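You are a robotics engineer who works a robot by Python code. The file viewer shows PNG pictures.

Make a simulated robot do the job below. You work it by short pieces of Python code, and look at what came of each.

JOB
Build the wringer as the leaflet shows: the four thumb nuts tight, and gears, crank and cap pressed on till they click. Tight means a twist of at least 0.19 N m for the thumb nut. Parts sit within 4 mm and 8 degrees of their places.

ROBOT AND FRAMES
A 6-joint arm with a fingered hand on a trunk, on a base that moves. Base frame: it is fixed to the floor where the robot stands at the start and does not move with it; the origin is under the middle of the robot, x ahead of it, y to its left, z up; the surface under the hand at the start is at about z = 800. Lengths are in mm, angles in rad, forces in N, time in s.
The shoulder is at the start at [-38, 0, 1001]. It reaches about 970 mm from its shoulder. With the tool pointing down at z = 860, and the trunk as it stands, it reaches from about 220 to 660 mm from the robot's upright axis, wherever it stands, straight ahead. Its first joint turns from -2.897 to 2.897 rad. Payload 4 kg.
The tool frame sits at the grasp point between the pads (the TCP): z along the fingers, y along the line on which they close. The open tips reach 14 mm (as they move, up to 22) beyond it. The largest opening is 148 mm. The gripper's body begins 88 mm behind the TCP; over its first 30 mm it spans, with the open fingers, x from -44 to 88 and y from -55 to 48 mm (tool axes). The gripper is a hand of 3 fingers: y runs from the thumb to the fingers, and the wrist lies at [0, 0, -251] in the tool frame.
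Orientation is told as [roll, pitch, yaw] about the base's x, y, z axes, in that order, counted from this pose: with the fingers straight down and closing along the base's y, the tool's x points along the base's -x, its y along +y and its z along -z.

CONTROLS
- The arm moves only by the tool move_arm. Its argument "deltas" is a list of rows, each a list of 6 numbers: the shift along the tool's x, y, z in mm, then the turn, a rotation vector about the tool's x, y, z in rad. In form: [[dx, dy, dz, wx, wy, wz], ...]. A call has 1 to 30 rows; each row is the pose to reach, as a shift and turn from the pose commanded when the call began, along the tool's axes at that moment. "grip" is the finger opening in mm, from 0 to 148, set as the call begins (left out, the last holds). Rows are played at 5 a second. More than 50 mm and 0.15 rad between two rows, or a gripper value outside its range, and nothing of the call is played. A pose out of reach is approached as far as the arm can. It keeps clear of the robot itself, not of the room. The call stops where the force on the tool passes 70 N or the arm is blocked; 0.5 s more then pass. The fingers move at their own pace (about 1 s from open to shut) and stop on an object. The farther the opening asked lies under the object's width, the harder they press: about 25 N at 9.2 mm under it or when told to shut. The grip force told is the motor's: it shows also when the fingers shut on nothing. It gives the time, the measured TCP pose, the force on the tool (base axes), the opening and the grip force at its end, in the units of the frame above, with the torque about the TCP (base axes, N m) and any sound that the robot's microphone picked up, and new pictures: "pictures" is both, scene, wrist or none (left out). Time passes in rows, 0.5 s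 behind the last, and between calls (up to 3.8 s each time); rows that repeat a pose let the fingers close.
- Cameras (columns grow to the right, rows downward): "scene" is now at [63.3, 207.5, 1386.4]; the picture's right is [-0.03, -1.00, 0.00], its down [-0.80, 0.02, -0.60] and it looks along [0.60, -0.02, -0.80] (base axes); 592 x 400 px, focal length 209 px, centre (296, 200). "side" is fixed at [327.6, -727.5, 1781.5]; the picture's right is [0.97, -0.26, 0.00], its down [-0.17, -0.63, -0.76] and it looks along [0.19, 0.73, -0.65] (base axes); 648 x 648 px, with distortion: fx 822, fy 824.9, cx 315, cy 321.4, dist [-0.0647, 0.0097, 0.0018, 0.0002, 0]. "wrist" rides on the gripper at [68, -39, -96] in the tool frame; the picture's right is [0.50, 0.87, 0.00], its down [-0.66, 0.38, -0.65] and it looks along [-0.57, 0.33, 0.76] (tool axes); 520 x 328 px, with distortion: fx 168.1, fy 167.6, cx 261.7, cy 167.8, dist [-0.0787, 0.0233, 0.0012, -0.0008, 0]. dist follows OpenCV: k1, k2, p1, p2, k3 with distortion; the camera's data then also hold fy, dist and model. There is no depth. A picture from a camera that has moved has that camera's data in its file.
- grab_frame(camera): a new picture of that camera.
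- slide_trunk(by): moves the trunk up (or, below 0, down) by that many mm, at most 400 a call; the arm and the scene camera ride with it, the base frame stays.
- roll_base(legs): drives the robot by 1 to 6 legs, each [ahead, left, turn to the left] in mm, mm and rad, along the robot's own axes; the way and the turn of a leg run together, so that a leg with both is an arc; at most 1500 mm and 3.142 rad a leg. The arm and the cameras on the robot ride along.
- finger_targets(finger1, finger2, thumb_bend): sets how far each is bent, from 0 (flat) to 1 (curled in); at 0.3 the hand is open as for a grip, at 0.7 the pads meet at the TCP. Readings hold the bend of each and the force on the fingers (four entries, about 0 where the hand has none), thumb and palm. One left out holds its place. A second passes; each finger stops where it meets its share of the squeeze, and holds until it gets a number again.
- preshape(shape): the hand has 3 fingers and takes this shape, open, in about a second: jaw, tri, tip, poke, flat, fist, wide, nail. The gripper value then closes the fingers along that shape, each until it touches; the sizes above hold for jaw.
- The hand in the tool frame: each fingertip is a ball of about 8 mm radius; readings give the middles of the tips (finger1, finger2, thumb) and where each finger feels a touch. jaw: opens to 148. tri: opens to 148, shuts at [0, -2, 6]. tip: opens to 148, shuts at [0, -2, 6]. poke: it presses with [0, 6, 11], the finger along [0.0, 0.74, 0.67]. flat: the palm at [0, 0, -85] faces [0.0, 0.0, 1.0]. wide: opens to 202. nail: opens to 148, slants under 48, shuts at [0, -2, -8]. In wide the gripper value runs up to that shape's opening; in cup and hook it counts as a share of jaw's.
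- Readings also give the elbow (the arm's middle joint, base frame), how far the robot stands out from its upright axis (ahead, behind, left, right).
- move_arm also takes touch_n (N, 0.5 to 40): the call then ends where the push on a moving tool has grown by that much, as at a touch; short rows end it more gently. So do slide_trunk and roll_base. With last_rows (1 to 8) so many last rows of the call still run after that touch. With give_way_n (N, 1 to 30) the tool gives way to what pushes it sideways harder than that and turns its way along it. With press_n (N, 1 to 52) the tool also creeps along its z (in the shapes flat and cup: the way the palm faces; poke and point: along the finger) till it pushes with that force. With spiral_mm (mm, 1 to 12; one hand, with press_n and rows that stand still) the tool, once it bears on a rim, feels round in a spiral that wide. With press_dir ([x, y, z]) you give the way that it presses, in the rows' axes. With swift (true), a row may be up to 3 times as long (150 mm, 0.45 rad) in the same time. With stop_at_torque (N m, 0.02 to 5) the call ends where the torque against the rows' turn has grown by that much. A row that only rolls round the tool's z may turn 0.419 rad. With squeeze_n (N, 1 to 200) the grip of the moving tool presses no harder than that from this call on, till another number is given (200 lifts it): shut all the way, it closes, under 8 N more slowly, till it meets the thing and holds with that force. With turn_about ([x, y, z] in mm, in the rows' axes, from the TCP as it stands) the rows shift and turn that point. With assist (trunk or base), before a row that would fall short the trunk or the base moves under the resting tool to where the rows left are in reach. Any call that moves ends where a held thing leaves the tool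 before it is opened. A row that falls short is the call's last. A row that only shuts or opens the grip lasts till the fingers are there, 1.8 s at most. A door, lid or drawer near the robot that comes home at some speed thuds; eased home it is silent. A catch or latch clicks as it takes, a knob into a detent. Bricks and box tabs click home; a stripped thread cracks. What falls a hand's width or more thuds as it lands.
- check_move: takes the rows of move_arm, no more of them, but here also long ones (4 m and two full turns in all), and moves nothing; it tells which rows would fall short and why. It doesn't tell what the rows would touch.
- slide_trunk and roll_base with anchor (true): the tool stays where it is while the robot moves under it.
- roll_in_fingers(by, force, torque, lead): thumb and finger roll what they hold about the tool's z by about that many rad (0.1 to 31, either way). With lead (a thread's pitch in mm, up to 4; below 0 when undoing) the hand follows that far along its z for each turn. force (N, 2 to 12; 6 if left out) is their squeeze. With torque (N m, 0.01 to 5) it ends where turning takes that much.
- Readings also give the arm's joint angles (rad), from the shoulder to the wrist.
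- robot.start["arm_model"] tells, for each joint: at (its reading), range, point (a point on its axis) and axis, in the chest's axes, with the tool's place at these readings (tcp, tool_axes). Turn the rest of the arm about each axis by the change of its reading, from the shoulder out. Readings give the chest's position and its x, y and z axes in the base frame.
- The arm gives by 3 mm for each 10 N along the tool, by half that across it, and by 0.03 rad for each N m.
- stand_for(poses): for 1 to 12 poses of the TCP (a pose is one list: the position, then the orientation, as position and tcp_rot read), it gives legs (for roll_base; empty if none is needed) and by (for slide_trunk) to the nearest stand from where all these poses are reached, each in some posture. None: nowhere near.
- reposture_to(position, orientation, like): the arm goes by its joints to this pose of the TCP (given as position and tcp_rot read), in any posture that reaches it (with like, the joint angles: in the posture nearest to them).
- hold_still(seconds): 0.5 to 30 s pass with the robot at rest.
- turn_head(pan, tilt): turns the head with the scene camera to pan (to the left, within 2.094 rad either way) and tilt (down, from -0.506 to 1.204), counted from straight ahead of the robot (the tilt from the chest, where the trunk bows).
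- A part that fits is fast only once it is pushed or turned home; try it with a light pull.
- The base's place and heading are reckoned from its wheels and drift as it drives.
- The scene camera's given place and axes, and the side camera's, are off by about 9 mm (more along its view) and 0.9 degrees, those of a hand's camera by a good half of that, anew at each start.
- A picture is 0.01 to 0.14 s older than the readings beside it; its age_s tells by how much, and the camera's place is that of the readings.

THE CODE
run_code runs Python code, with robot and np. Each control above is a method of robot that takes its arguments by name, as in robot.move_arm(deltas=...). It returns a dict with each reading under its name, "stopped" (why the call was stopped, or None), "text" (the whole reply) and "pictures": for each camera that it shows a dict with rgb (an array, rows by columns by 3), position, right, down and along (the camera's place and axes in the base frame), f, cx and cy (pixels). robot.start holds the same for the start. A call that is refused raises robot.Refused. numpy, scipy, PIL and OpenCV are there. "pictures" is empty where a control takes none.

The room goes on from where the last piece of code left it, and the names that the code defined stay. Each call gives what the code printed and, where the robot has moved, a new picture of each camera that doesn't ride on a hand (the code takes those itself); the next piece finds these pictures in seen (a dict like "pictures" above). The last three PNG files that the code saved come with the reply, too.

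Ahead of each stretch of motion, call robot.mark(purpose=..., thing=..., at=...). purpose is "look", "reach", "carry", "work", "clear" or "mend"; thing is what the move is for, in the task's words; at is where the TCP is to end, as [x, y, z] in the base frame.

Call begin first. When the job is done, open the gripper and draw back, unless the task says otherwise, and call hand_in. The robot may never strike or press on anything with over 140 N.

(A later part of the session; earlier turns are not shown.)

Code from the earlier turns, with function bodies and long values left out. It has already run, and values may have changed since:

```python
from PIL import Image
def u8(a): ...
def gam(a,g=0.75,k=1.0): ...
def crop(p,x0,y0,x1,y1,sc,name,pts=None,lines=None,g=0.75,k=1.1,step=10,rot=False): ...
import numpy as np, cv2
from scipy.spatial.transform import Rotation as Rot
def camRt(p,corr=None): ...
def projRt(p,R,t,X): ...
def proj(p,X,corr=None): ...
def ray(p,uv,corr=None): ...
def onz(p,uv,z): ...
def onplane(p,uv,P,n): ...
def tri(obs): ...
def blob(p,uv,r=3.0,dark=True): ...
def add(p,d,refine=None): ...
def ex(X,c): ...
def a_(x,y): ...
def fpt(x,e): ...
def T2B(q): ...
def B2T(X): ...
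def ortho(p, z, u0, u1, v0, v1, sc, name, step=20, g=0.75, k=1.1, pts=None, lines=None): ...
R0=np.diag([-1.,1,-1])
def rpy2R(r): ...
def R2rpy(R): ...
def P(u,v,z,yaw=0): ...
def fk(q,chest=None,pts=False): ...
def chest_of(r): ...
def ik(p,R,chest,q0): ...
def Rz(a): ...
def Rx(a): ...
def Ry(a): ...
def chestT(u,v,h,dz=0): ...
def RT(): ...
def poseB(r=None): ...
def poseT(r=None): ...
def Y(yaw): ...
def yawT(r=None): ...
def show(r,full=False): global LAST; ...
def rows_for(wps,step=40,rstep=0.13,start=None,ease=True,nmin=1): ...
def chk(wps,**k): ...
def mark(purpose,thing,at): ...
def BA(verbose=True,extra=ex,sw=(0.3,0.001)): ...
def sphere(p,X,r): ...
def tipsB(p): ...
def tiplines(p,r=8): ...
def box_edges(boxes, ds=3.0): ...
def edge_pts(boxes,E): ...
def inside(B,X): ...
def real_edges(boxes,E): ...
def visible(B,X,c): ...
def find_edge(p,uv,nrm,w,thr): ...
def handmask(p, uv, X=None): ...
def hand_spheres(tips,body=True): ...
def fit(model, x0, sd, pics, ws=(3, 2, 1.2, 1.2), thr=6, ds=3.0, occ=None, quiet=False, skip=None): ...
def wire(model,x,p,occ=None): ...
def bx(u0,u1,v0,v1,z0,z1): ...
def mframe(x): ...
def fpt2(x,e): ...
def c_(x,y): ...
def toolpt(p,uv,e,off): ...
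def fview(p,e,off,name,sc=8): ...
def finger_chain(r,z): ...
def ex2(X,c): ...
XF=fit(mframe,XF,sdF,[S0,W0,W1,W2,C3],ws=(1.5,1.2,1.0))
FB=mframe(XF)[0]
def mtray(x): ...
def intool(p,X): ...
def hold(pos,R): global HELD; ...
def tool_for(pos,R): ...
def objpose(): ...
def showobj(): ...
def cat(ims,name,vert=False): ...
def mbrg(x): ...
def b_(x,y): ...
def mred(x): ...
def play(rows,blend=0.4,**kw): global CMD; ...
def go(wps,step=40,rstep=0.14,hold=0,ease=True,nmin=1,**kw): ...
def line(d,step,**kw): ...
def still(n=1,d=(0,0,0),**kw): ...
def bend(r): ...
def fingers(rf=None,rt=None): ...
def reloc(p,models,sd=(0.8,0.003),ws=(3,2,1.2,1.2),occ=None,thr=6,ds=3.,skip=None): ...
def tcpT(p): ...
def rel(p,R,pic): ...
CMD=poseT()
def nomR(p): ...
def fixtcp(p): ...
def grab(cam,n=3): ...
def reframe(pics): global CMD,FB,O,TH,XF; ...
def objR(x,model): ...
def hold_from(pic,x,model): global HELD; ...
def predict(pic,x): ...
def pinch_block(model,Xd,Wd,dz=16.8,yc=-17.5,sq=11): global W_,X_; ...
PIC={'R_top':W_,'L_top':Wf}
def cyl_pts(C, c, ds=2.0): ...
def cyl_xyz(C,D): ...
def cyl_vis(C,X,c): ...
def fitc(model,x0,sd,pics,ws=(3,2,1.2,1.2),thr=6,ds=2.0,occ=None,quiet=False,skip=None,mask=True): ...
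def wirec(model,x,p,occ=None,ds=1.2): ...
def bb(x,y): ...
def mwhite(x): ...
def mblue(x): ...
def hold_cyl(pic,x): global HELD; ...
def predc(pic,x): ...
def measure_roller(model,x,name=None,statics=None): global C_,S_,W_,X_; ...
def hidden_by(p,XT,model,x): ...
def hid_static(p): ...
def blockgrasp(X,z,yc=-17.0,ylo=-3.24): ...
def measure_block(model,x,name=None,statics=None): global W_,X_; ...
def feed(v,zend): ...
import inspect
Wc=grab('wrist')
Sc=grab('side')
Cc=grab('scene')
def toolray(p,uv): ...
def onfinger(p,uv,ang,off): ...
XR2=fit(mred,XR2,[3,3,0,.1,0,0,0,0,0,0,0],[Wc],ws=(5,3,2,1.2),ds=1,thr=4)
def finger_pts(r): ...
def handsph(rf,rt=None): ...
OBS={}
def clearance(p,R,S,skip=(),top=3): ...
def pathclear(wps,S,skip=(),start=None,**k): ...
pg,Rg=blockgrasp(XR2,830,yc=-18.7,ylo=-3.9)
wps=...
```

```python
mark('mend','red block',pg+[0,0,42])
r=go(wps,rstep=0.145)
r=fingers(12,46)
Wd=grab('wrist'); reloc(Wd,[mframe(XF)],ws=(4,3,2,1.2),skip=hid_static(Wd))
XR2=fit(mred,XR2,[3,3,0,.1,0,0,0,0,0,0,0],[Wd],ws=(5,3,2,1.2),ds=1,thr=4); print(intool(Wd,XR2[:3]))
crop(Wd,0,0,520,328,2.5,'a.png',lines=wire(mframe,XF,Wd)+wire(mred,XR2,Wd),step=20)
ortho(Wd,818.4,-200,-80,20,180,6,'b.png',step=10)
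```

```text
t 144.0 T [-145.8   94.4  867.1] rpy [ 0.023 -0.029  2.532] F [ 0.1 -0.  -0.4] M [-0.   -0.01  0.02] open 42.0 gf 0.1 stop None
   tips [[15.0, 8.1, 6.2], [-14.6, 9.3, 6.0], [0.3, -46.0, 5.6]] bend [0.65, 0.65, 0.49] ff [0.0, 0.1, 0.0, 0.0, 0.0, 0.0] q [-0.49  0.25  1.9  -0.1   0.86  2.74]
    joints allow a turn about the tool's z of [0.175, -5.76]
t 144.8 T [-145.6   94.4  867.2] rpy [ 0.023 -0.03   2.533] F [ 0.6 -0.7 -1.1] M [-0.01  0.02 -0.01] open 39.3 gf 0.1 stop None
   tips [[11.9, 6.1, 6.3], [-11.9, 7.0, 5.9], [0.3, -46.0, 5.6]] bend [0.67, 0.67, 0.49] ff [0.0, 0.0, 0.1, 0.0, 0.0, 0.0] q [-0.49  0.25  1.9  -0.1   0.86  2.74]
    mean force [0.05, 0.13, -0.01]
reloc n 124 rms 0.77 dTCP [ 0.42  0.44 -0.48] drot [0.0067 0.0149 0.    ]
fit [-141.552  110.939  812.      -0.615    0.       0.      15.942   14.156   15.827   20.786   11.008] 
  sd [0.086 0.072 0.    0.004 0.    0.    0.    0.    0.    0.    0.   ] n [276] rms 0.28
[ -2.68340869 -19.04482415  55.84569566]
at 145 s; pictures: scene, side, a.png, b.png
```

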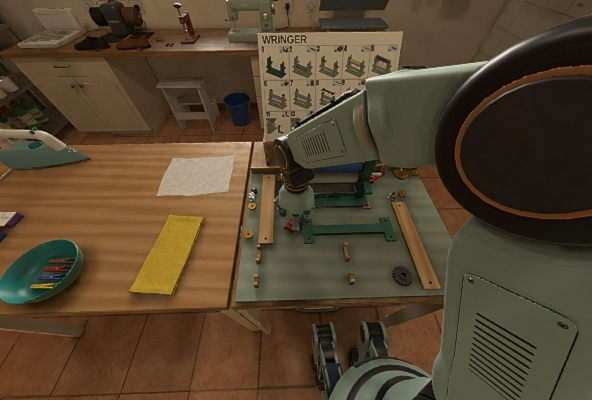

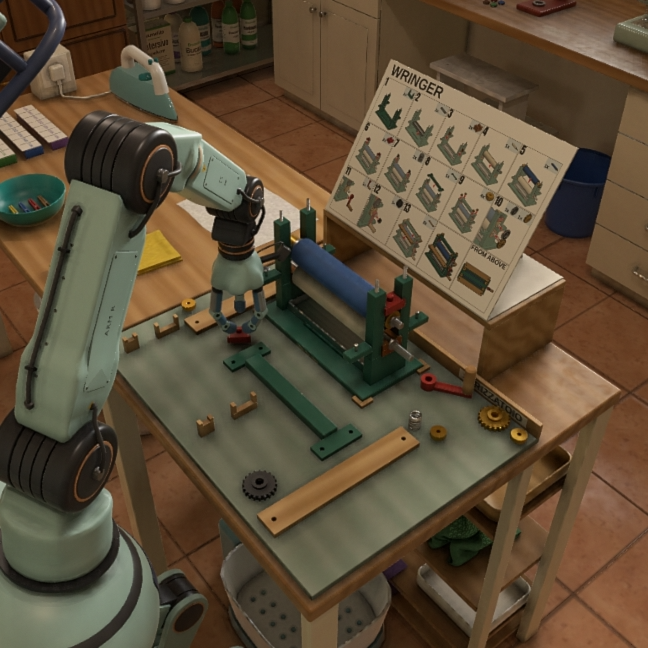

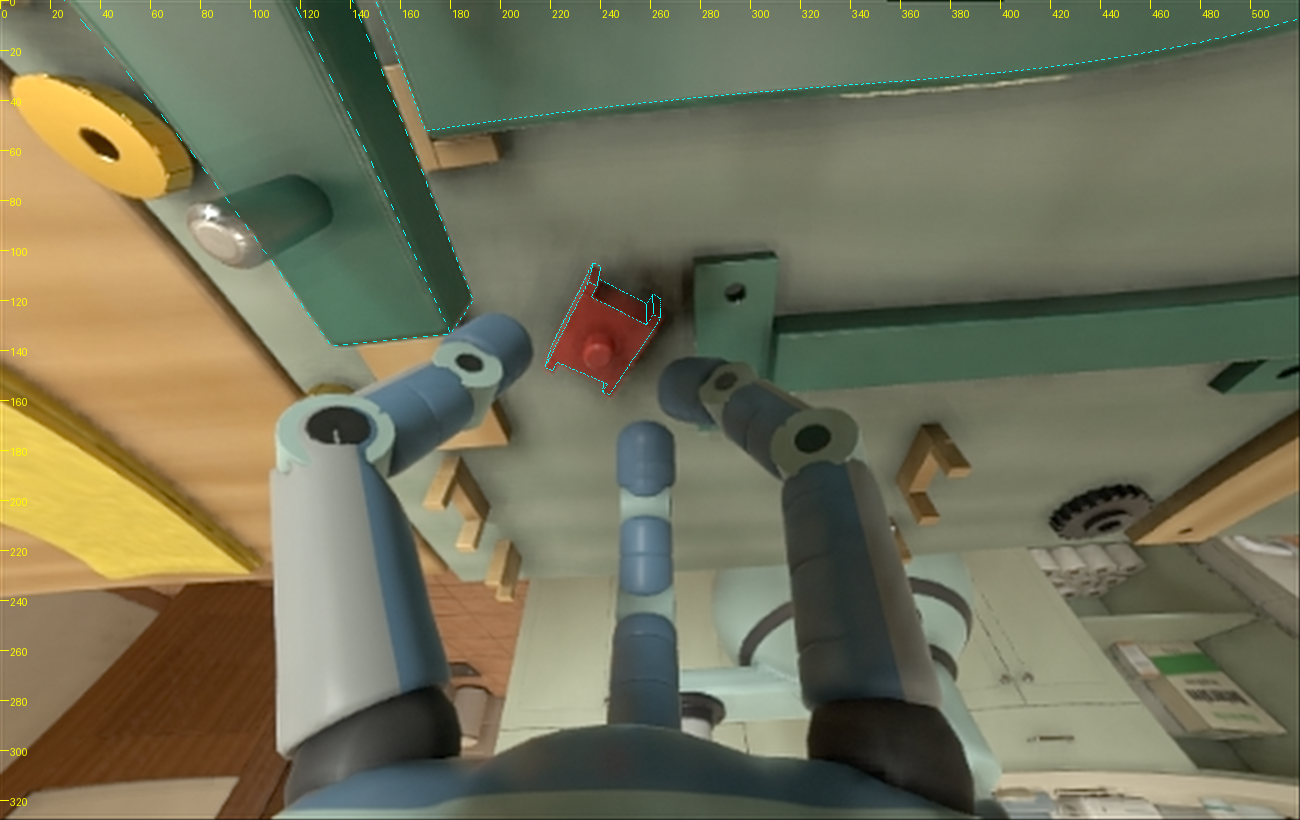

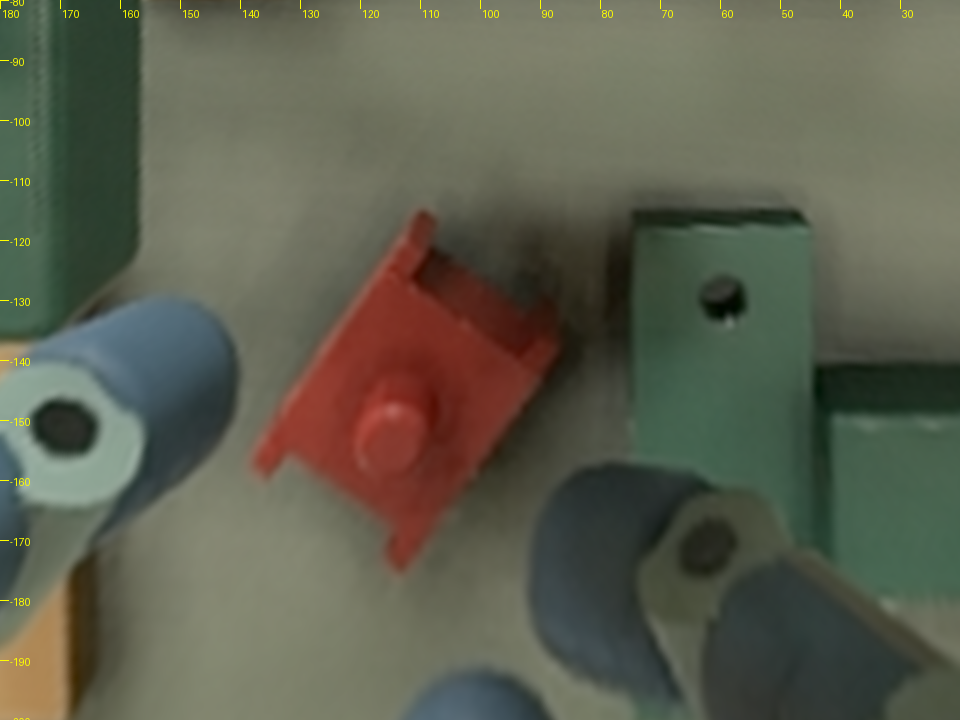

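```python
PIC['pegNL']=Wd
def play(rows,blend=0.4,**kw):
    global CMD
    rows=np.array(rows,float); assert len(rows)<=30,len(rows)
    r=robot.move_arm(deltas=rows.round(4).tolist(),**kw); show(r)
    p,R=CMD; p=p+R@rows[-1,:3]; R=R@Rot.from_rotvec(rows[-1,3:]).as_matrix(); pm,Rm=poseT(); F=np.linalg.norm(r['contact_force'])
    if r['stopped'] or 'press_n' in kw or 'give_way_n' in kw or (np.linalg.norm(pm-p)>6 and F<6): CMD=(pm,Rm)
    else:
        b=blend if F<6 else 0
        CMD=(p+b*(pm-p),Rot.from_rotvec(b*Rot.from_matrix(Rm@R.T).as_rotvec()).as_matrix()@R)
    return r
pg,Rg=blockgrasp(XR2,830,yc=-18.7,ylo=-3.9)
mark('reach','red block',pg)
r=go([rel(pg+[0,0,20],Rg,Wd),rel(pg,Rg,Wd)],step=5,ease=False,touch_n=3,squeeze_n=11)
W_=grab('wrist')
X_=fit(mred,XR2,[3,3,1,.1,0,0,0,0,0,0,0],[W_],ws=(6,4,2,1.2),ds=1,thr=4,quiet=True); ti=intool(W_,X_[:3]); print(ti)
crop(W_,150,70,370,230,5,'a.png',lines=wire(mred,X_,W_))
```

```text
t 146.9 T [-151.8   96.8  827.9] rpy [0.005 0.016 2.526] F [-0.3  1.3  0. ] M [-0.02 -0.    0.  ] open 39.2 gf 0.0 stop None
   tips [[11.9, 6.1, 6.3], [-11.9, 7.0, 5.9], [0.3, -46.0, 5.6]] bend [0.67, 0.67, 0.49] ff [0.2, 0.0, 0.1, 0.0, 0.1, 0.0] q [-0.51  0.3   1.97 -0.17  0.71  2.83]
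    joints allow a turn about the tool's z of [0.175, -5.76]
[  2.41913595 -19.74231504  14.38898677]
at 147 s; pictures: scene, side, a.png
```

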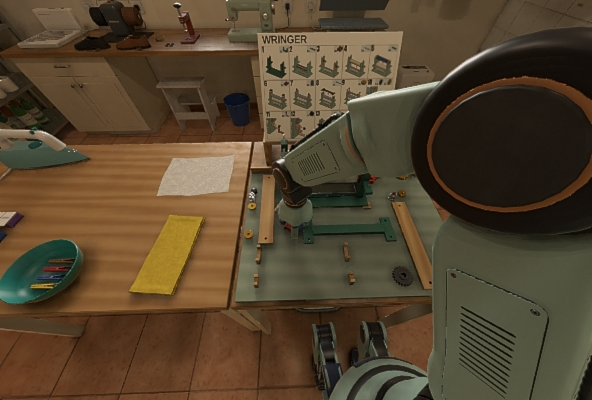

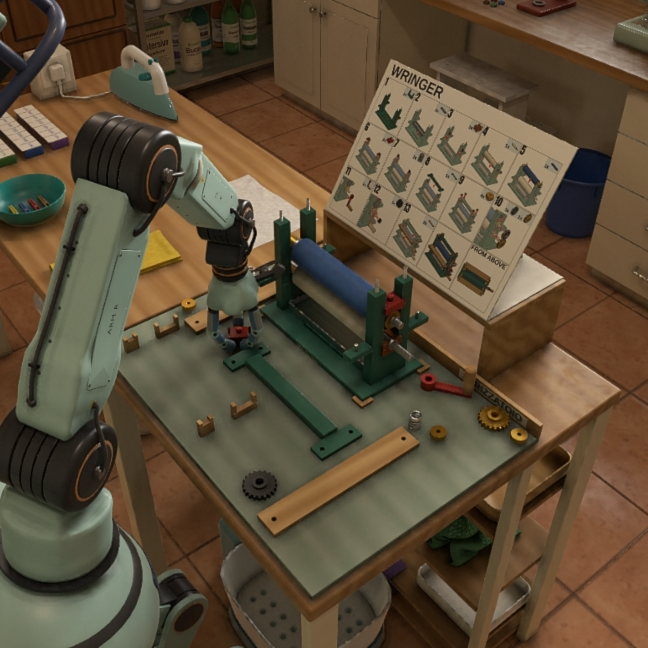

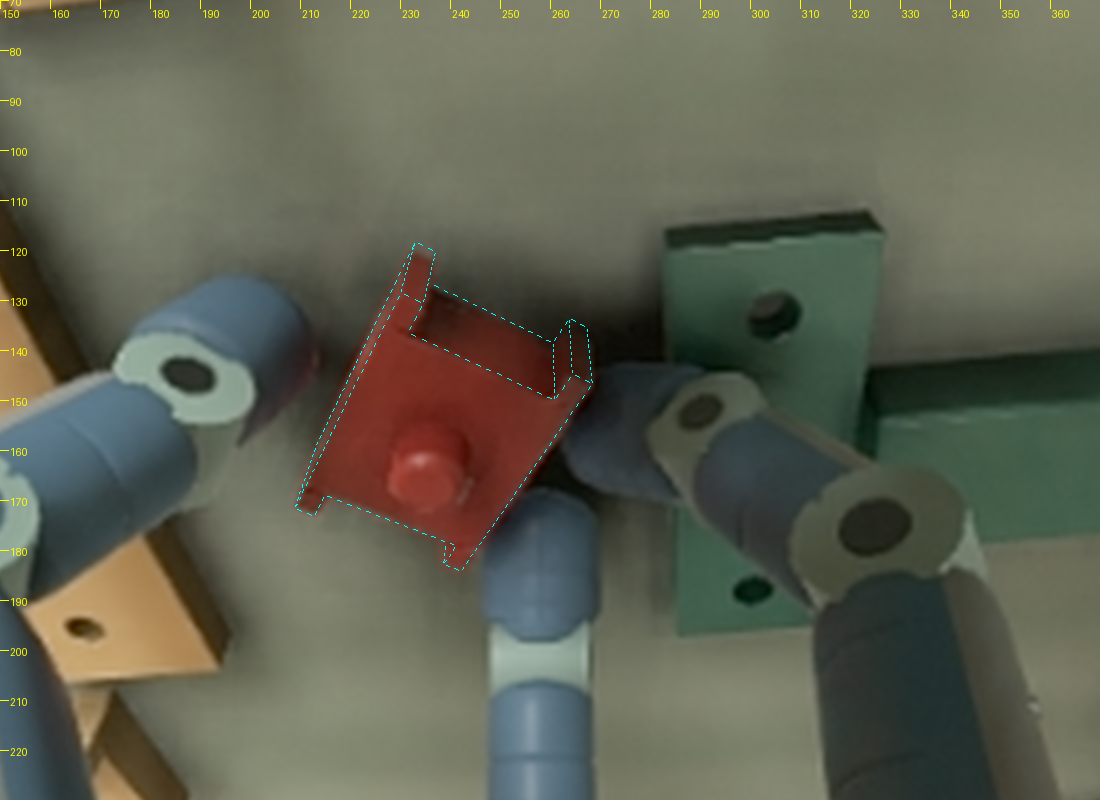

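```python
r=fingers(None,20)
for i in range(3):
    if r['grip_force']>3: break
    r=show(robot.hold_still(seconds=0.5))
W_=grab('wrist')
x=X_.copy(); x[:3]+=tcpT(W_)[1]@[0,-15-ti[1],0]
X_=fit(mred,x,[3,3,2,.1,.1,.1,0,0,0,0,0],[W_],ws=(5,3,2,1.2),ds=1,thr=4); print(intool(W_,X_[:3]))
hold_from(W_,X_,mred)
crop(W_,150,70,370,230,5,'a.png',lines=wire(mred,X_,W_))
pt,Rt=tool_for([0,125,1024],Rz(0)); print(pt,Rot.from_matrix(Rt@R0.T).as_euler('xyz'))
p0,R_0=CMD
wps=[(p0+[-2,0,35],R_0),(np.array([-150,100,960.]),Y(-3.65)),(np.array([-120,106,1060.]),Y(-3.35)),(np.array([-45,pt[1],1078.]),Rt),(np.array([-5,pt[1],1072.]),Rt),(pt,Rt)]
S=np.vstack([handsph(12,34)]+[[[HELD[0][0]+dx,HELD[0][1]+dy,HELD[0][2]-8,8]] for dx in(-13,0,13) for dy in(-6,6)])
print(pathclear(wps,S,skip=('mat','barL'),step=35))
```

```text
t 147.9 T [-150.4   97.2  829.2] rpy [-0.002  0.016  2.528] F [1.  2.1 3.5] M [ 0.14 -0.09 -0.04] open 29.2 gf 3.4 stop None
   tips [[11.9, 6.1, 6.3], [-11.9, 7.0, 5.9], [-0.7, -36.5, 8.2]] bend [0.67, 0.67, 0.58] ff [0.7, 0.9, 0.0, 0.0, 4.7, 0.1] q [-0.5   0.29  1.97 -0.17  0.7   2.82]
    mean force [-0.08, 1.06, 1.38]
    touch [[11.6, -0.4, 6.3], [-11.8, 0.2, 6.0], [-2.9, -35.0, 12.6]]
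fit [-139.199  107.157  812.809   -0.598   -0.016   -0.008   15.942   14.156   15.827   20.786   11.008] 
  sd [0.293 0.146 0.34  0.004 0.009 0.007 0.    0.    0.    0.    0.   ] n [238] rms 0.3
[  2.18886133 -15.6798468   15.90055557]
[  -2.58199183  109.05177716 1039.57125183] [-0.01976974  0.00722889  3.12402803]
(13, [(4.5, 'stud-11', [-3.0, 109.0, 1040.0]), (9.9, 'stud-11', [-3.0, 109.0, 1055.0]), (21.4, 'frame9', [-152.0, 98.0, 912.0])], (4.5, 'stud-11', [-3.0, 109.0, 1040.0]))
at 148 s; pictures: scene, side, a.png
```

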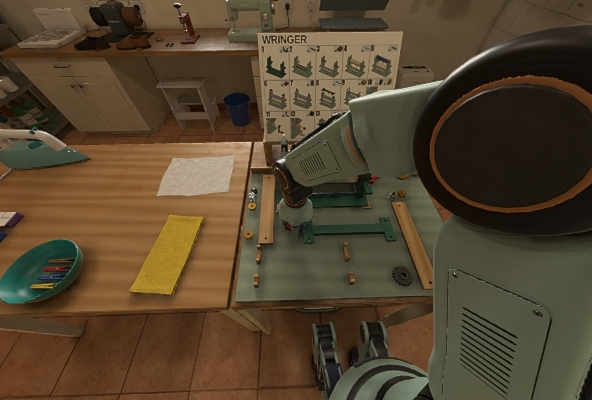

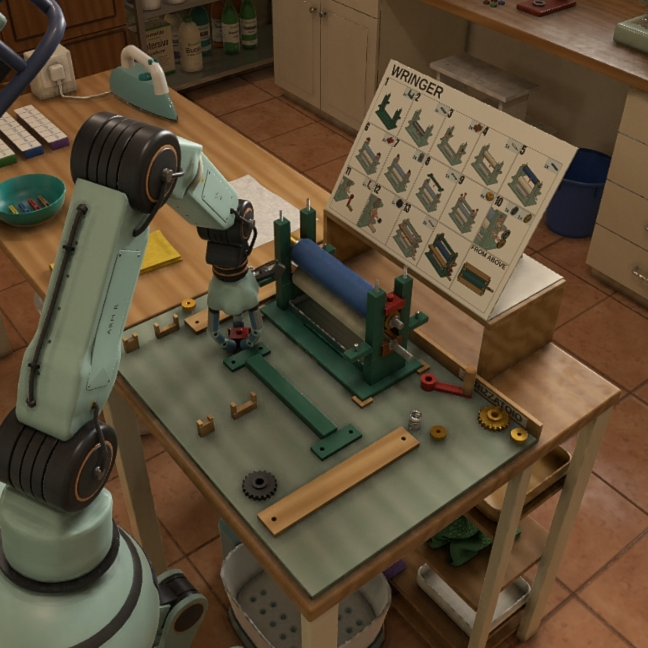

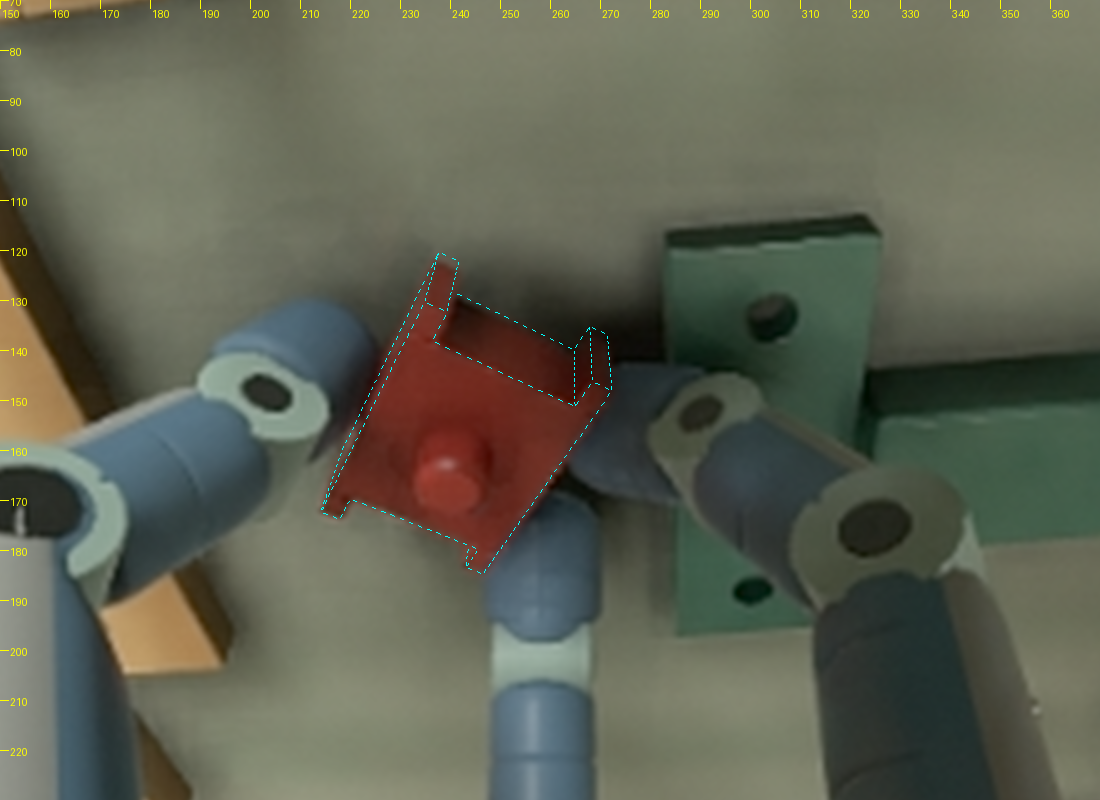

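```python
mark('carry','red block',tool_for([0,125,964],Rz(0))[0])
r=line([0,0,3],1.5)
if r['grip_force']>7:
    p0,R_0=CMD
    wps=[(p0+[-2,0,35],R_0),(np.array([-150,100,960.]),Y(-3.65)),(np.array([-120,106,1060.]),Y(-3.35)),(np.array([-45,pt[1],1078.]),Rt),(np.array([-5,pt[1],1072.]),Rt),(pt+[0,0,3],Rt)]
    r=go(wps,step=32)
    X_=measure_block(mred,X_,'a.png')
```

```text
t 148.6 T [-150.5   95.9  829.3] rpy [0.002 0.016 2.527] F [-0.1 -0.8 -1.1] M [0.02 0.02 0.  ] open 28.9 gf 2.5 stop None
   tips [[11.1, 7.7, 6.3], [-11.9, 7.0, 5.9], [-0.2, -33.8, 7.9]] bend [0.67, 0.67, 0.58] ff [1.5, 1.9, 0.1, 0.1, 3.3, 0.1] q [-0.5   0.29  1.97 -0.17  0.71  2.82]
    touch [[11.8, 1.4, 5.9], [-11.9, 0.4, 6.2], [0.5, -27.9, 7.7]]
    joints allow a turn about the tool's z of [0.175, -5.76]
at 149 s; pictures: scene, side
```

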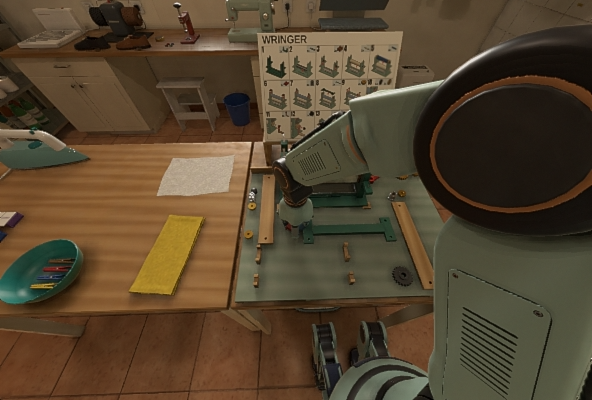

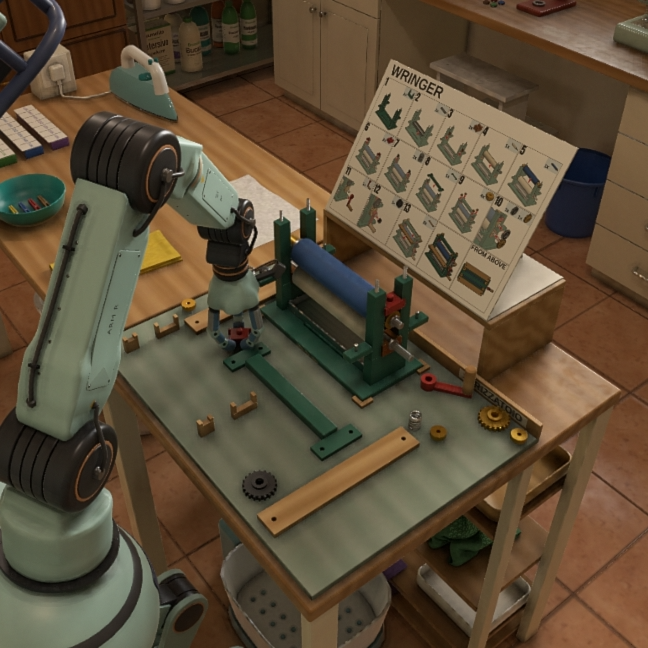

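```python
r=fingers(None,18)
for i in range(2):
    if r['grip_force']>7: break
    r=show(robot.hold_still(seconds=0.5))
if r['grip_force']>6:
    p0,R_0=CMD
    wps=[(p0+[-2,0,35],R_0),(np.array([-150,100,960.]),Y(-3.65)),(np.array([-120,106,1060.]),Y(-3.35)),(np.array([-45,pt[1],1078.]),Rt),(np.array([-5,pt[1],1072.]),Rt),(pt+[0,0,3],Rt)]
    r=go(wps,step=32)
    X_=measure_block(mred,X_,'a.png')
```

```text
t 149.5 T [-150.3   96.2  829.4] rpy [0.002 0.018 2.527] F [-0.4 -0.2 -0.8] M [-0.03  0.02  0.05] open 27.1 gf 8.2 stop None
   tips [[11.9, 6.6, 6.8], [-11.6, 7.7, 6.9], [0.1, -33.0, 8.5]] bend [0.66, 0.67, 0.59] ff [4.1, 4.0, 0.0, 0.0, 8.1, 0.0] q [-0.5   0.29  1.97 -0.17  0.71  2.82]
    mean force [0.04, 0.02, -1.04]
    touch [[12.6, 0.6, 5.9], [-10.9, 2.2, 6.6], [0.5, -28.0, 9.3]]
t 152.6 T [  -3.2  108.  1043.1] rpy [-0.015  0.009  3.124] F [ 1.  -0.1 -1.4] M [-0.01  0.03  0.01] open 27.0 gf 8.6 stop None
   tips [[13.1, 6.2, 5.9], [-10.1, 7.7, 6.8], [0.1, -33.0, 8.5]] bend [0.67, 0.67, 0.59] ff [4.1, 3.9, 0.1, 0.1, 8.0, 0.1] q [-0.42  0.43  1.05 -0.07  1.47  2.01]
    touch [[12.4, 1.3, 6.3], [-11.3, 0.8, 7.5], [0.0, -27.6, 10.0]]
    joints allow a turn about the tool's z of [0.873, -4.887]
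reloc n 911 rms 0.38 dTCP [-0.51 -1.28 -0.87] drot [-0.0005 -0.0004 -0.0009]
obj [  -0.48   122.015 1026.182    0.019   -0.011   -0.036] in tool [  2.57 -14.19  16.58]
at 153 s; pictures: scene, side, a.png
```

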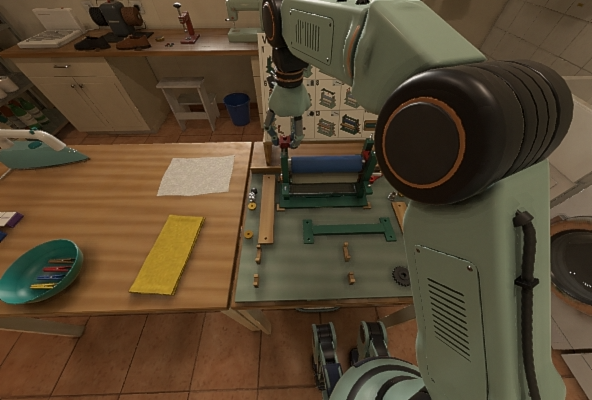

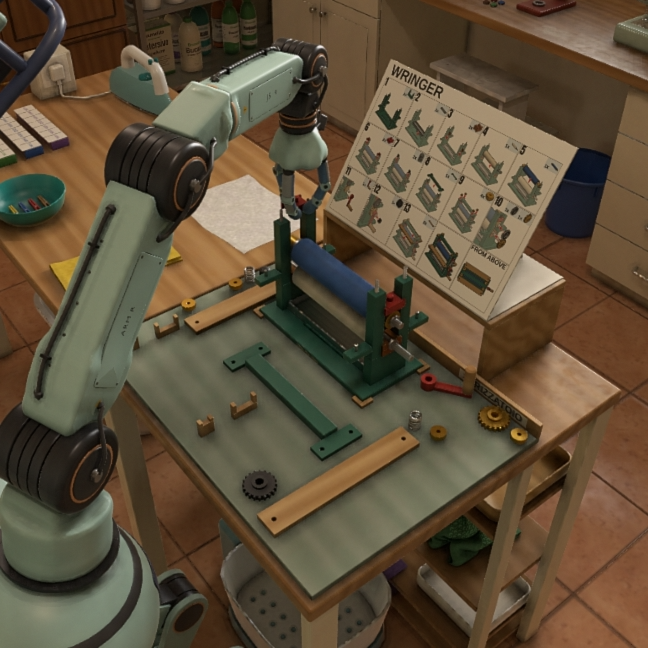

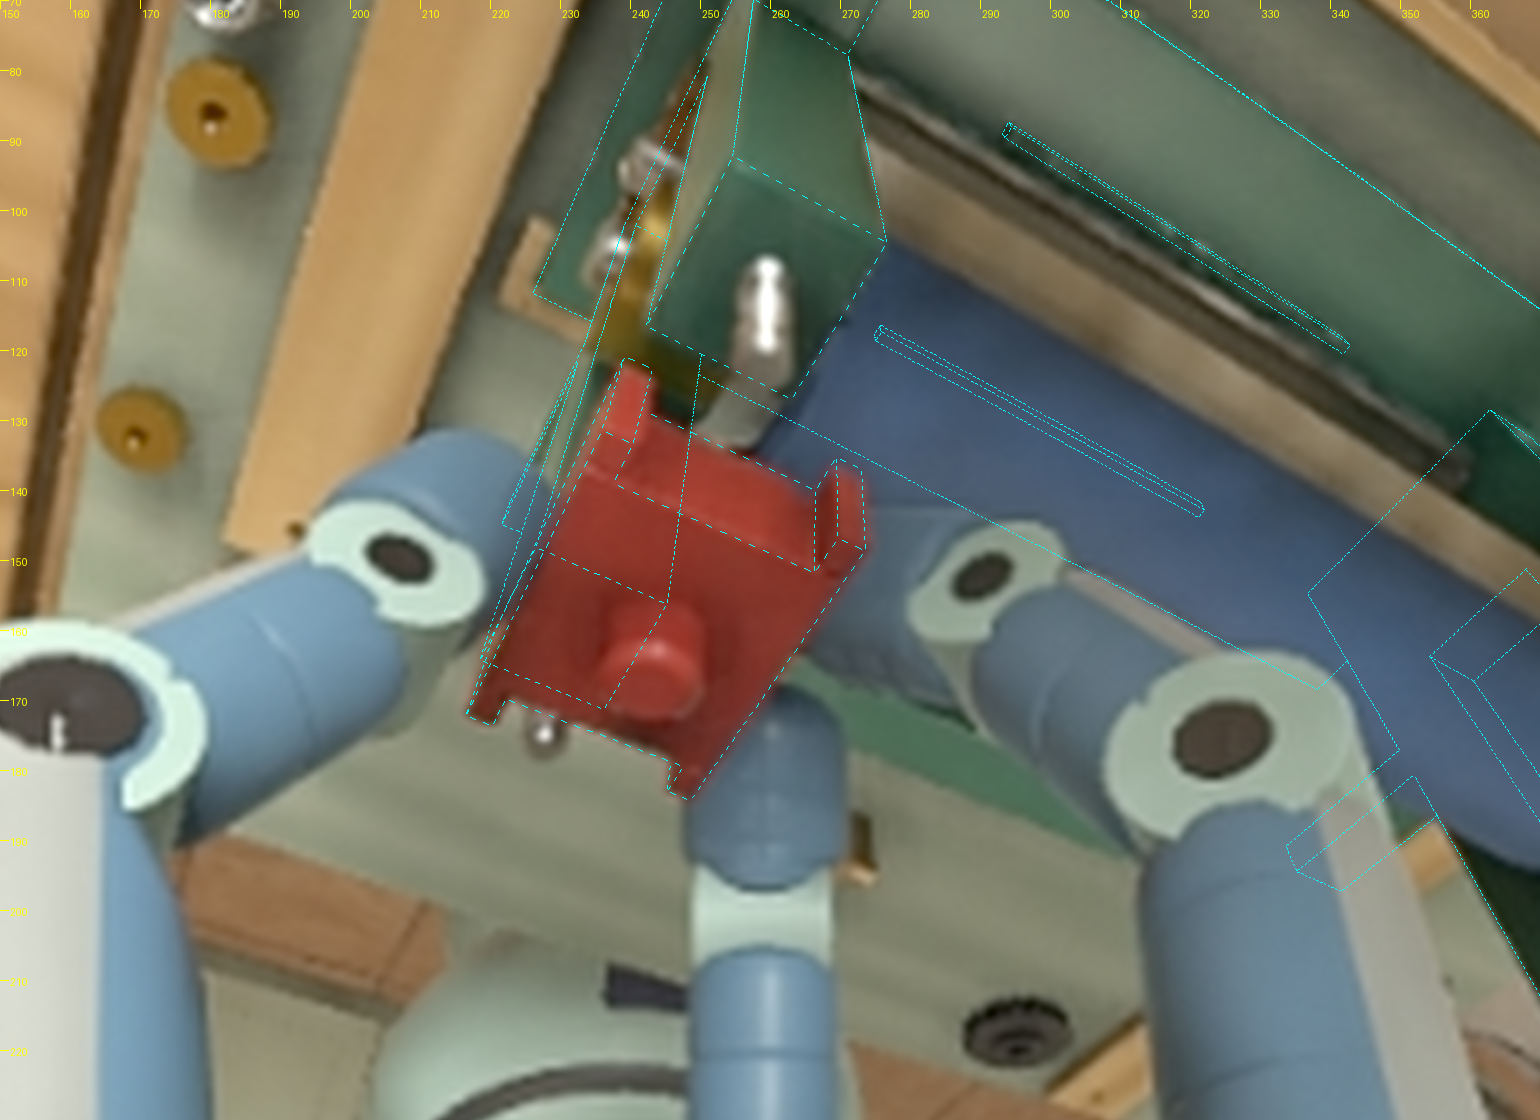

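```python
PIC['L_top_red']=W_
r=go([rel(*tool_for([0,125,1015.5],Rz(0)),W_)],step=4,ease=False,touch_n=3)
X_=measure_block(mred,X_,'a.png')
```

```text
t 153.7 T [  -2.1  111.9 1033.6] rpy [-0.027 -0.024  3.103] F [-0.1 -0.4 -1.5] M [-0.02 -0.01 -0.02] open 27.0 gf 7.7 stop None
   tips [[13.1, 6.2, 5.9], [-10.1, 7.7, 6.8], [0.1, -33.0, 8.5]] bend [0.67, 0.67, 0.59] ff [4.1, 3.9, 0.0, 0.1, 8.0, 0.0] q [-0.41  0.45  1.03 -0.04  1.48  2.02]
    touch [[12.3, 0.9, 5.6], [-11.1, 0.9, 7.4], [-0.2, -27.7, 9.1]]
    joints allow a turn about the tool's z of [0.873, -4.887]
reloc n 961 rms 0.4 dTCP [-2.04 -1.38  0.45] drot [ 0.0011 -0.0023 -0.0041]
obj [   0.029  125.462 1016.195   -0.009    0.004    0.01 ] in tool [  2.29 -14.17  16.78]
at 154 s; pictures: scene, side, a.png
```

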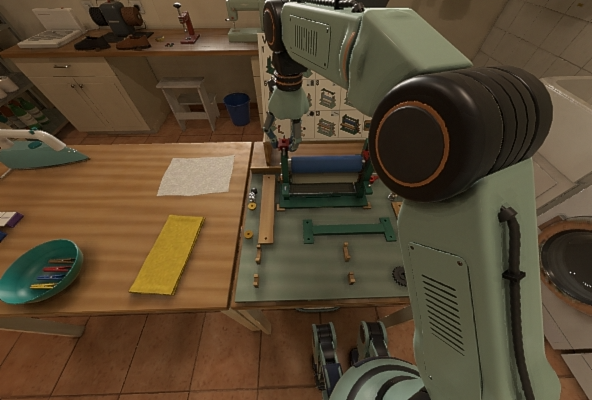

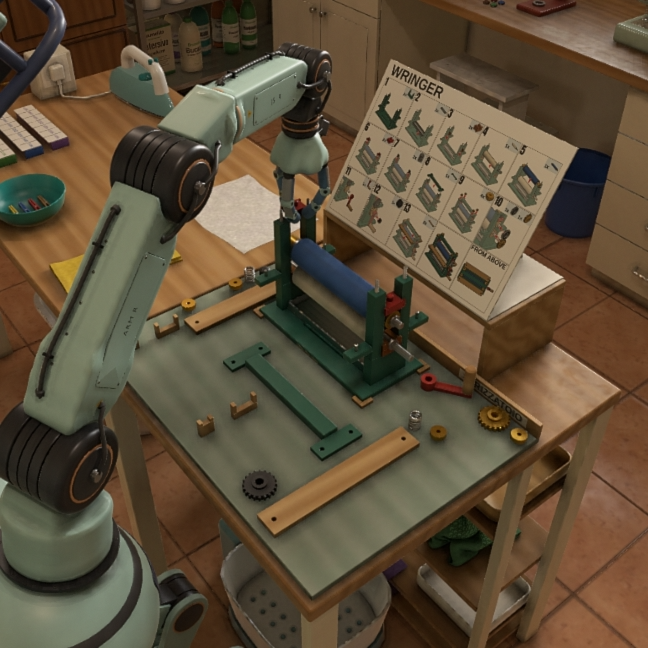

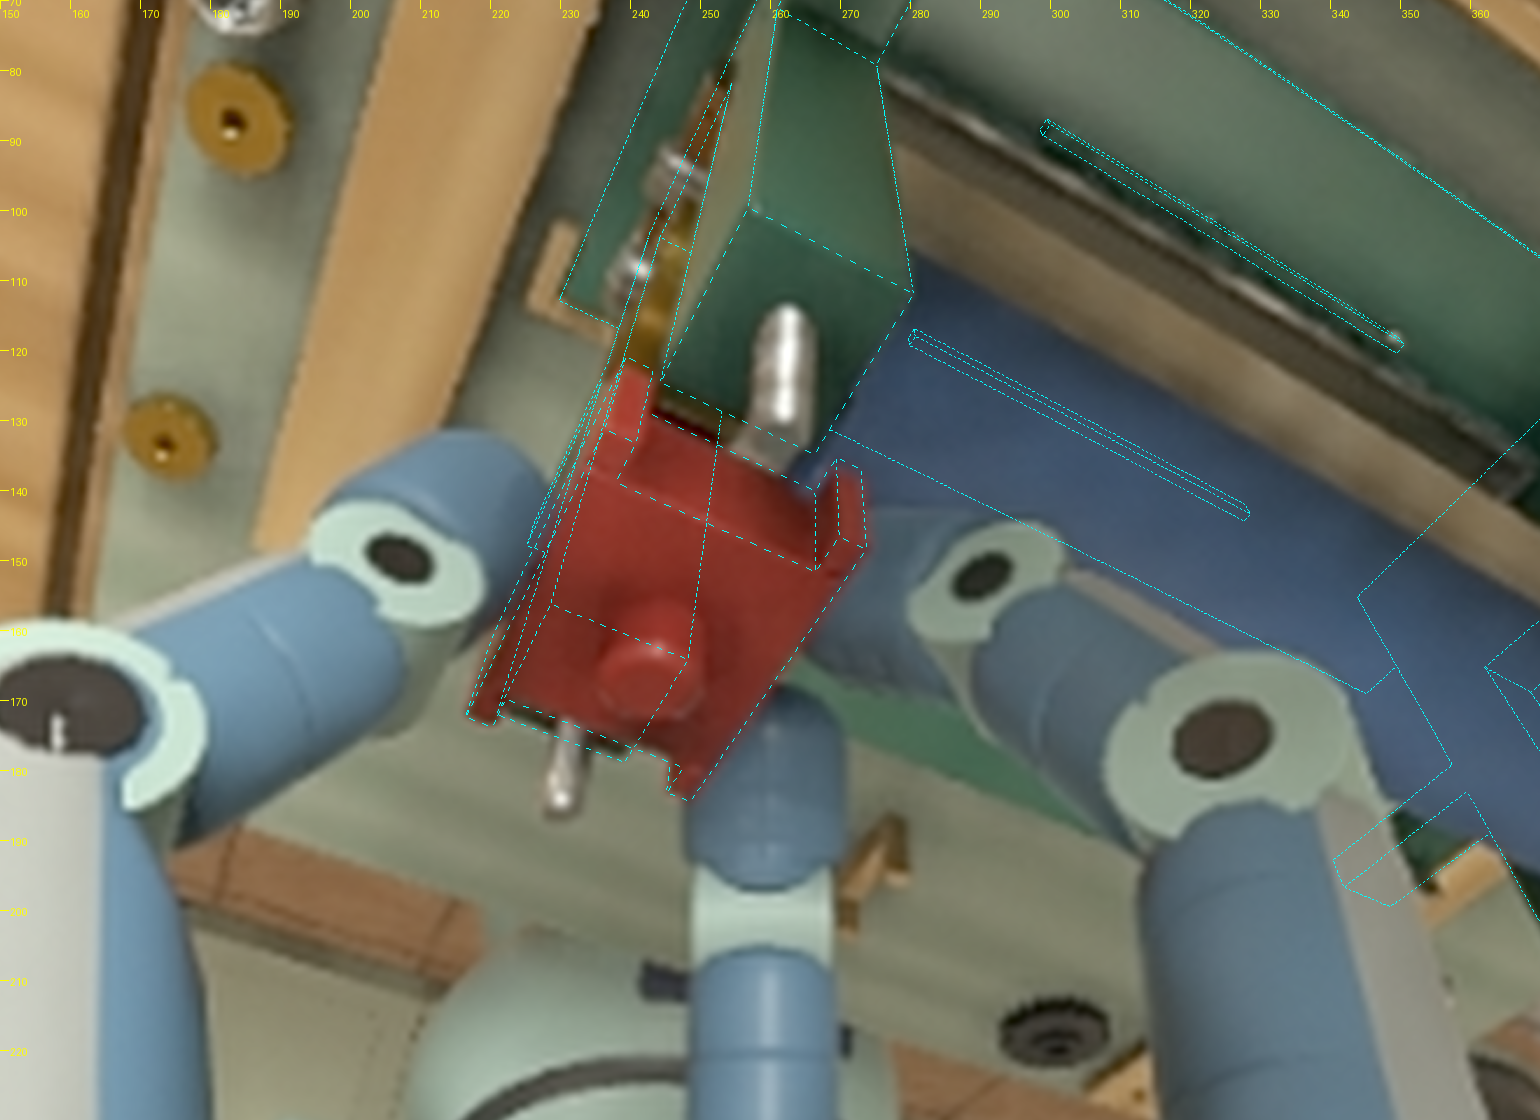

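```python
r=go([rel(*tool_for([0,125,1013.8],Rz(0)),W_),rel(*tool_for([0,125,1003],Rz(0)),W_)],step=1.8,ease=False,touch_n=3.5)
if not r['stopped']:
    r=line([0,0,-(1003-973)],4.5,touch_n=5)
if not r['stopped']:
    r=line([0,0,-7],1.4,touch_n=3)
X_=measure_block(mred,X_,'a.png')
```

```text
t 155.7 T [  -3.2  112.2 1019.1] rpy [-0.026 -0.016  3.109] F [ 0.4 -0.4 -0.9] M [-0.01  0.06 -0.01] open 27.2 gf 8.2 stop None
   tips [[13.1, 6.2, 5.9], [-10.1, 7.7, 6.8], [0.1, -33.0, 8.5]] bend [0.67, 0.67, 0.59] ff [4.2, 4.1, 0.1, 0.1, 8.2, 0.1] q [-0.41  0.45  1.08 -0.05  1.44  2.02]
    touch [[11.8, 0.7, 6.5], [-10.3, 0.5, 7.5], [0.0, -27.9, 9.0]]
    joints allow a turn about the tool's z of [0.873, -4.887]
t 157.5 T [ -3.3 111.2 989.7] rpy [-0.026 -0.016  3.109] F [ 0.3  0.5 -1.2] M [-0.03 -0.01  0.02] open 27.2 gf 8.3 stop None
   tips [[13.1, 6.2, 5.9], [-10.1, 7.7, 6.8], [0.1, -33.0, 8.5]] bend [0.67, 0.67, 0.59] ff [5.0, 4.0, 0.0, 0.0, 8.3, 0.1] q [-0.4   0.45  1.16 -0.05  1.35  2.02]
    touch [[10.7, 2.1, 8.0], [-11.5, 0.8, 7.2], [0.1, -28.5, 9.3]]
    joints allow a turn about the tool's z of [0.873, -4.887]
t 158.8 T [ -3.3 111.5 989.2] rpy [-0.026 -0.014  3.111] F [2.  2.1 0.1] M [-0.02 -0.04  0.07] open 27.5 gf 7.8 stop stopped in row 3: the force on the tool changed by as much as was asked; the commanded pose now lies on the row's line, as far along as the tool got
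   tips [[11.2, 8.0, 5.9], [-13.1, 8.8, 5.4], [0.1, -33.0, 8.5]] bend [0.66, 0.66, 0.59] ff [4.2, 3.9, 0.0, 0.0, 7.0, 0.0] q [-0.41  0.45  1.16 -0.05  1.35  2.02]
    touch [[9.5, 5.9, 9.4], [-13.4, 1.6, 5.8], [-0.2, -27.2, 8.0]]
    joints allow a turn about the tool's z of [0.873, -4.887]
    stopped in row 3 the force on the tool changed by as much as was asked; the commanded pose now lies on the row's line, as far along as the tool got
reloc n 912 rms 0.4 dTCP [-0.93  0.3  -0.7 ] drot [ 0.     -0.0019 -0.0029]
obj [  0.241 124.921 972.904  -0.014   0.004   0.004] in tool [  2.76 -13.57  16.26]
at 159 s; pictures: scene, side, a.png
```

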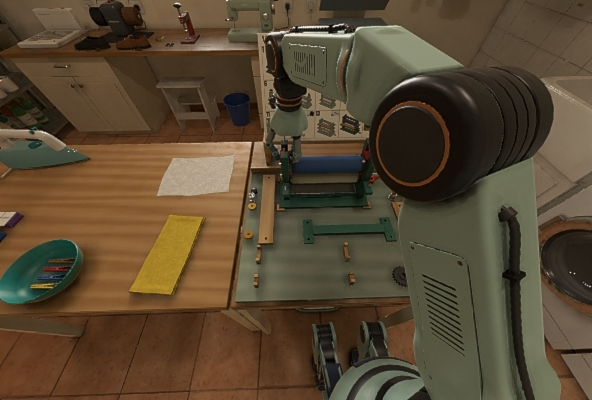

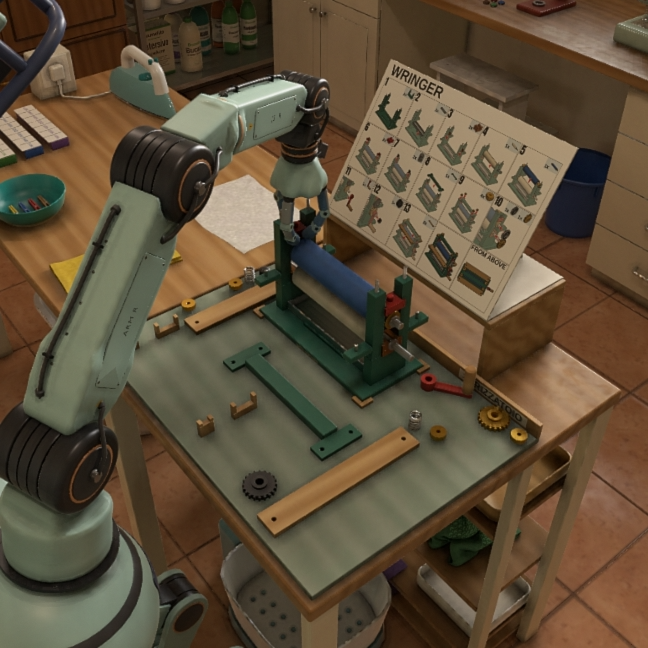

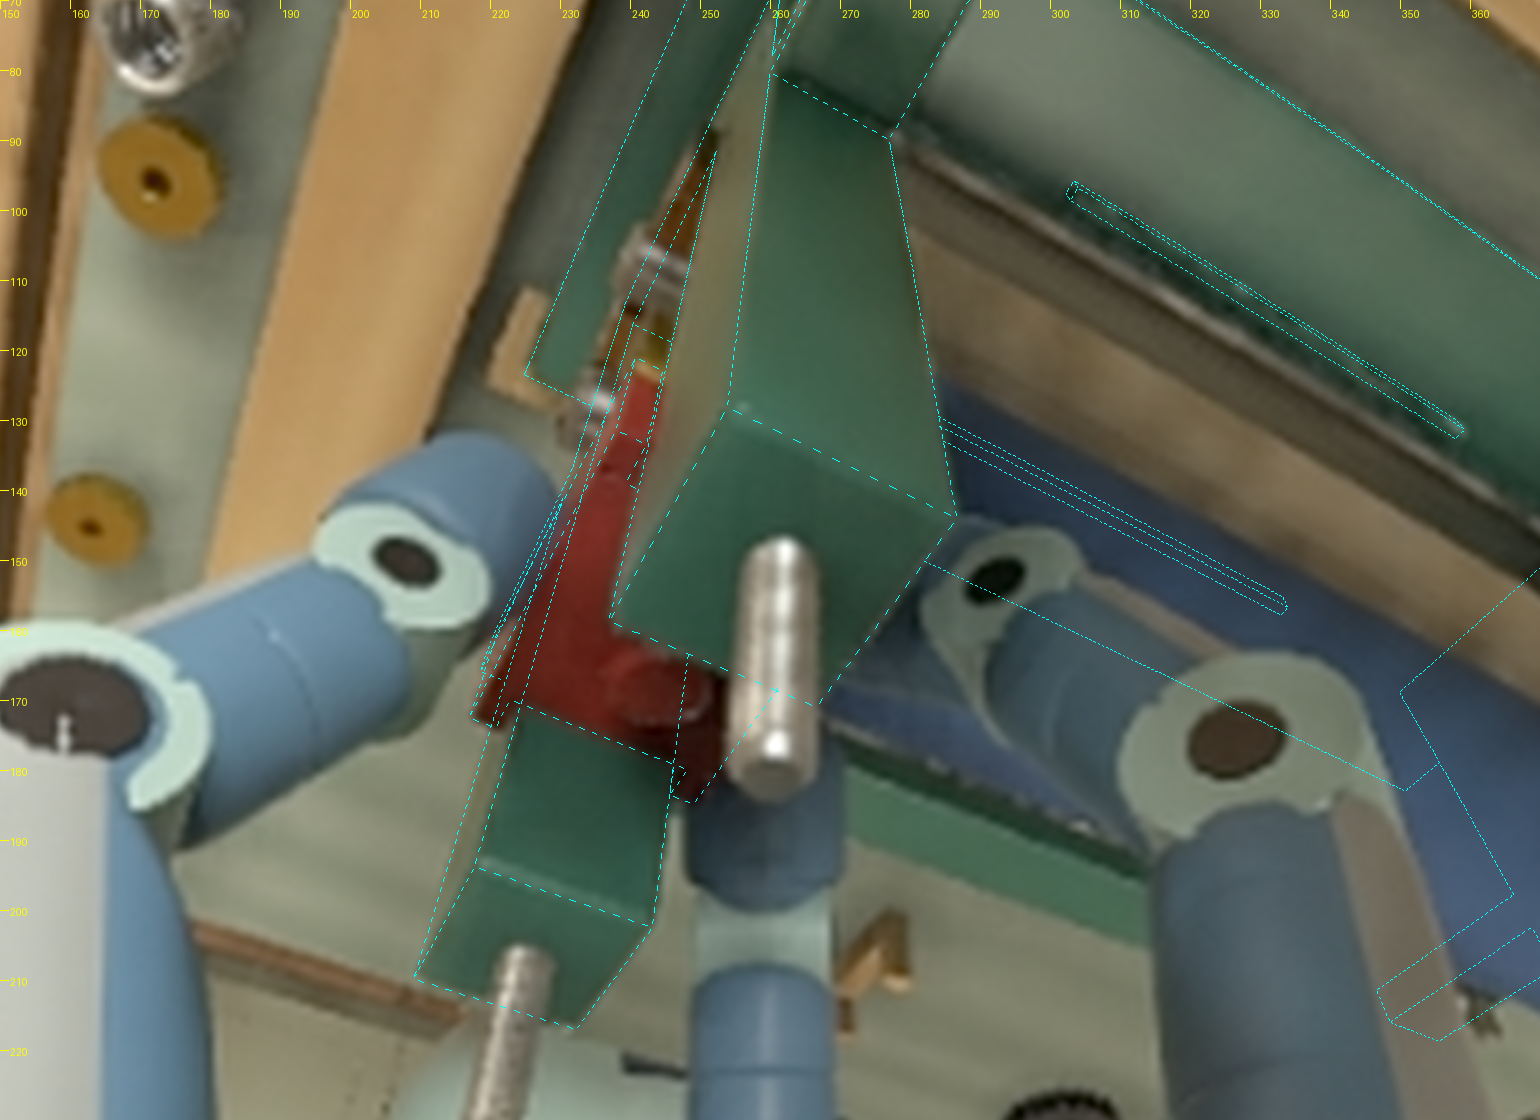

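```python
PIC['L_low_red']=W_
print(PIC.keys())
def around(p,X,hw,sc,**k):
    c=proj(p,T2B(np.array(X,float))[None])[0]; return crop(p,c[0]-hw,c[1]-hw,c[0]+hw,c[1]+hw,sc,None,**k)
allp={**PIC,'Wc':Wc,'Sc':Sc,'Cc':Cc}
for nm,X in(('left',[-32,235,827]),('right',[-40,-243,827])):
    ims=[];names=[]
    for k,p in allp.items():
        c=proj(p,T2B(np.array(X,float))[None])[0]; h,w=p['rgb'].shape[:2]; Rc,tc=camRt(p); dep=(T2B(np.array(X,float))-tc)@Rc
        if 10<c[0]<w-10 and 10<c[1]<h-10 and dep[2]>0: ims.append(around(p,X,25,7)); names.append(k)
    print(nm,names)
    rows=[cat(ims[i:i+4],None) for i in range(0,len(ims),4)]
    cat(rows,nm+'.png',True)
```

```text
dict_keys(['R_top', 'L_top', 'R_low', 'white_hover', 'blue_hover', 'red1_hover', 'R_top2', 'pegNL', 'L_top_red', 'L_low_red'])
left ['L_top', 'blue_hover', 'R_top2', 'L_top_red', 'L_low_red', 'Wc', 'Sc', 'Cc']
Traceback (most recent call last):
  File "code79", line 12, in <module>
    rows=[cat(ims[i:i+4],None) for i in range(0,len(ims),4)]
          ~~~^^^^^^^^^^^^^^^^^
  File "code28", line 10, in cat
    o.save(name)
    ~~~~~~^^^^^^
ValueError: unknown file extension:
at 159 s; pictures: none, as the robot has not moved
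```

```python
def grid(ims,name,nc=4):
    w=max(i.size[0] for i in ims); h=max(i.size[1] for i in ims); nr=(len(ims)+nc-1)//nc
    o=Image.new('RGB',(w*min(nc,len(ims)),h*nr))
    for k,i in enumerate(ims): o.paste(i,((k%nc)*w,(k//nc)*h))
    o.save(name)
def views(X,name,hw=25,sc=7,nc=4,pics=None,lines=None):
    ims=[];names=[]
    for k,p in (pics or allp).items():
        c=proj(p,T2B(np.array(X,float))[None])[0]; h,w=p['rgb'].shape[:2]; Rc,tc=camRt(p); dep=(T2B(np.array(X,float))-tc)@Rc
        if 10<c[0]<w-10 and 10<c[1]<h-10 and dep[2]>0 and np.hypot(dep[0],dep[1])<2*dep[2]: ims.append(around(p,X,hw,sc,lines=lines(p) if lines else None)); names.append(k)
    print(name,names); grid(ims,name,nc)
views([-32,235,827],'a.png'); views([-40,-243,827],'b.png')
```

```text
a.png ['L_top', 'blue_hover', 'R_top2', 'L_top_red', 'L_low_red', 'Wc', 'Sc', 'Cc']
b.png ['R_top', 'L_top', 'R_low', 'white_hover', 'blue_hover', 'red1_hover', 'R_top2', 'L_top_red', 'L_low_red', 'Wc', 'Sc', 'Cc']
at 159 s; pictures: a.png, b.png
```

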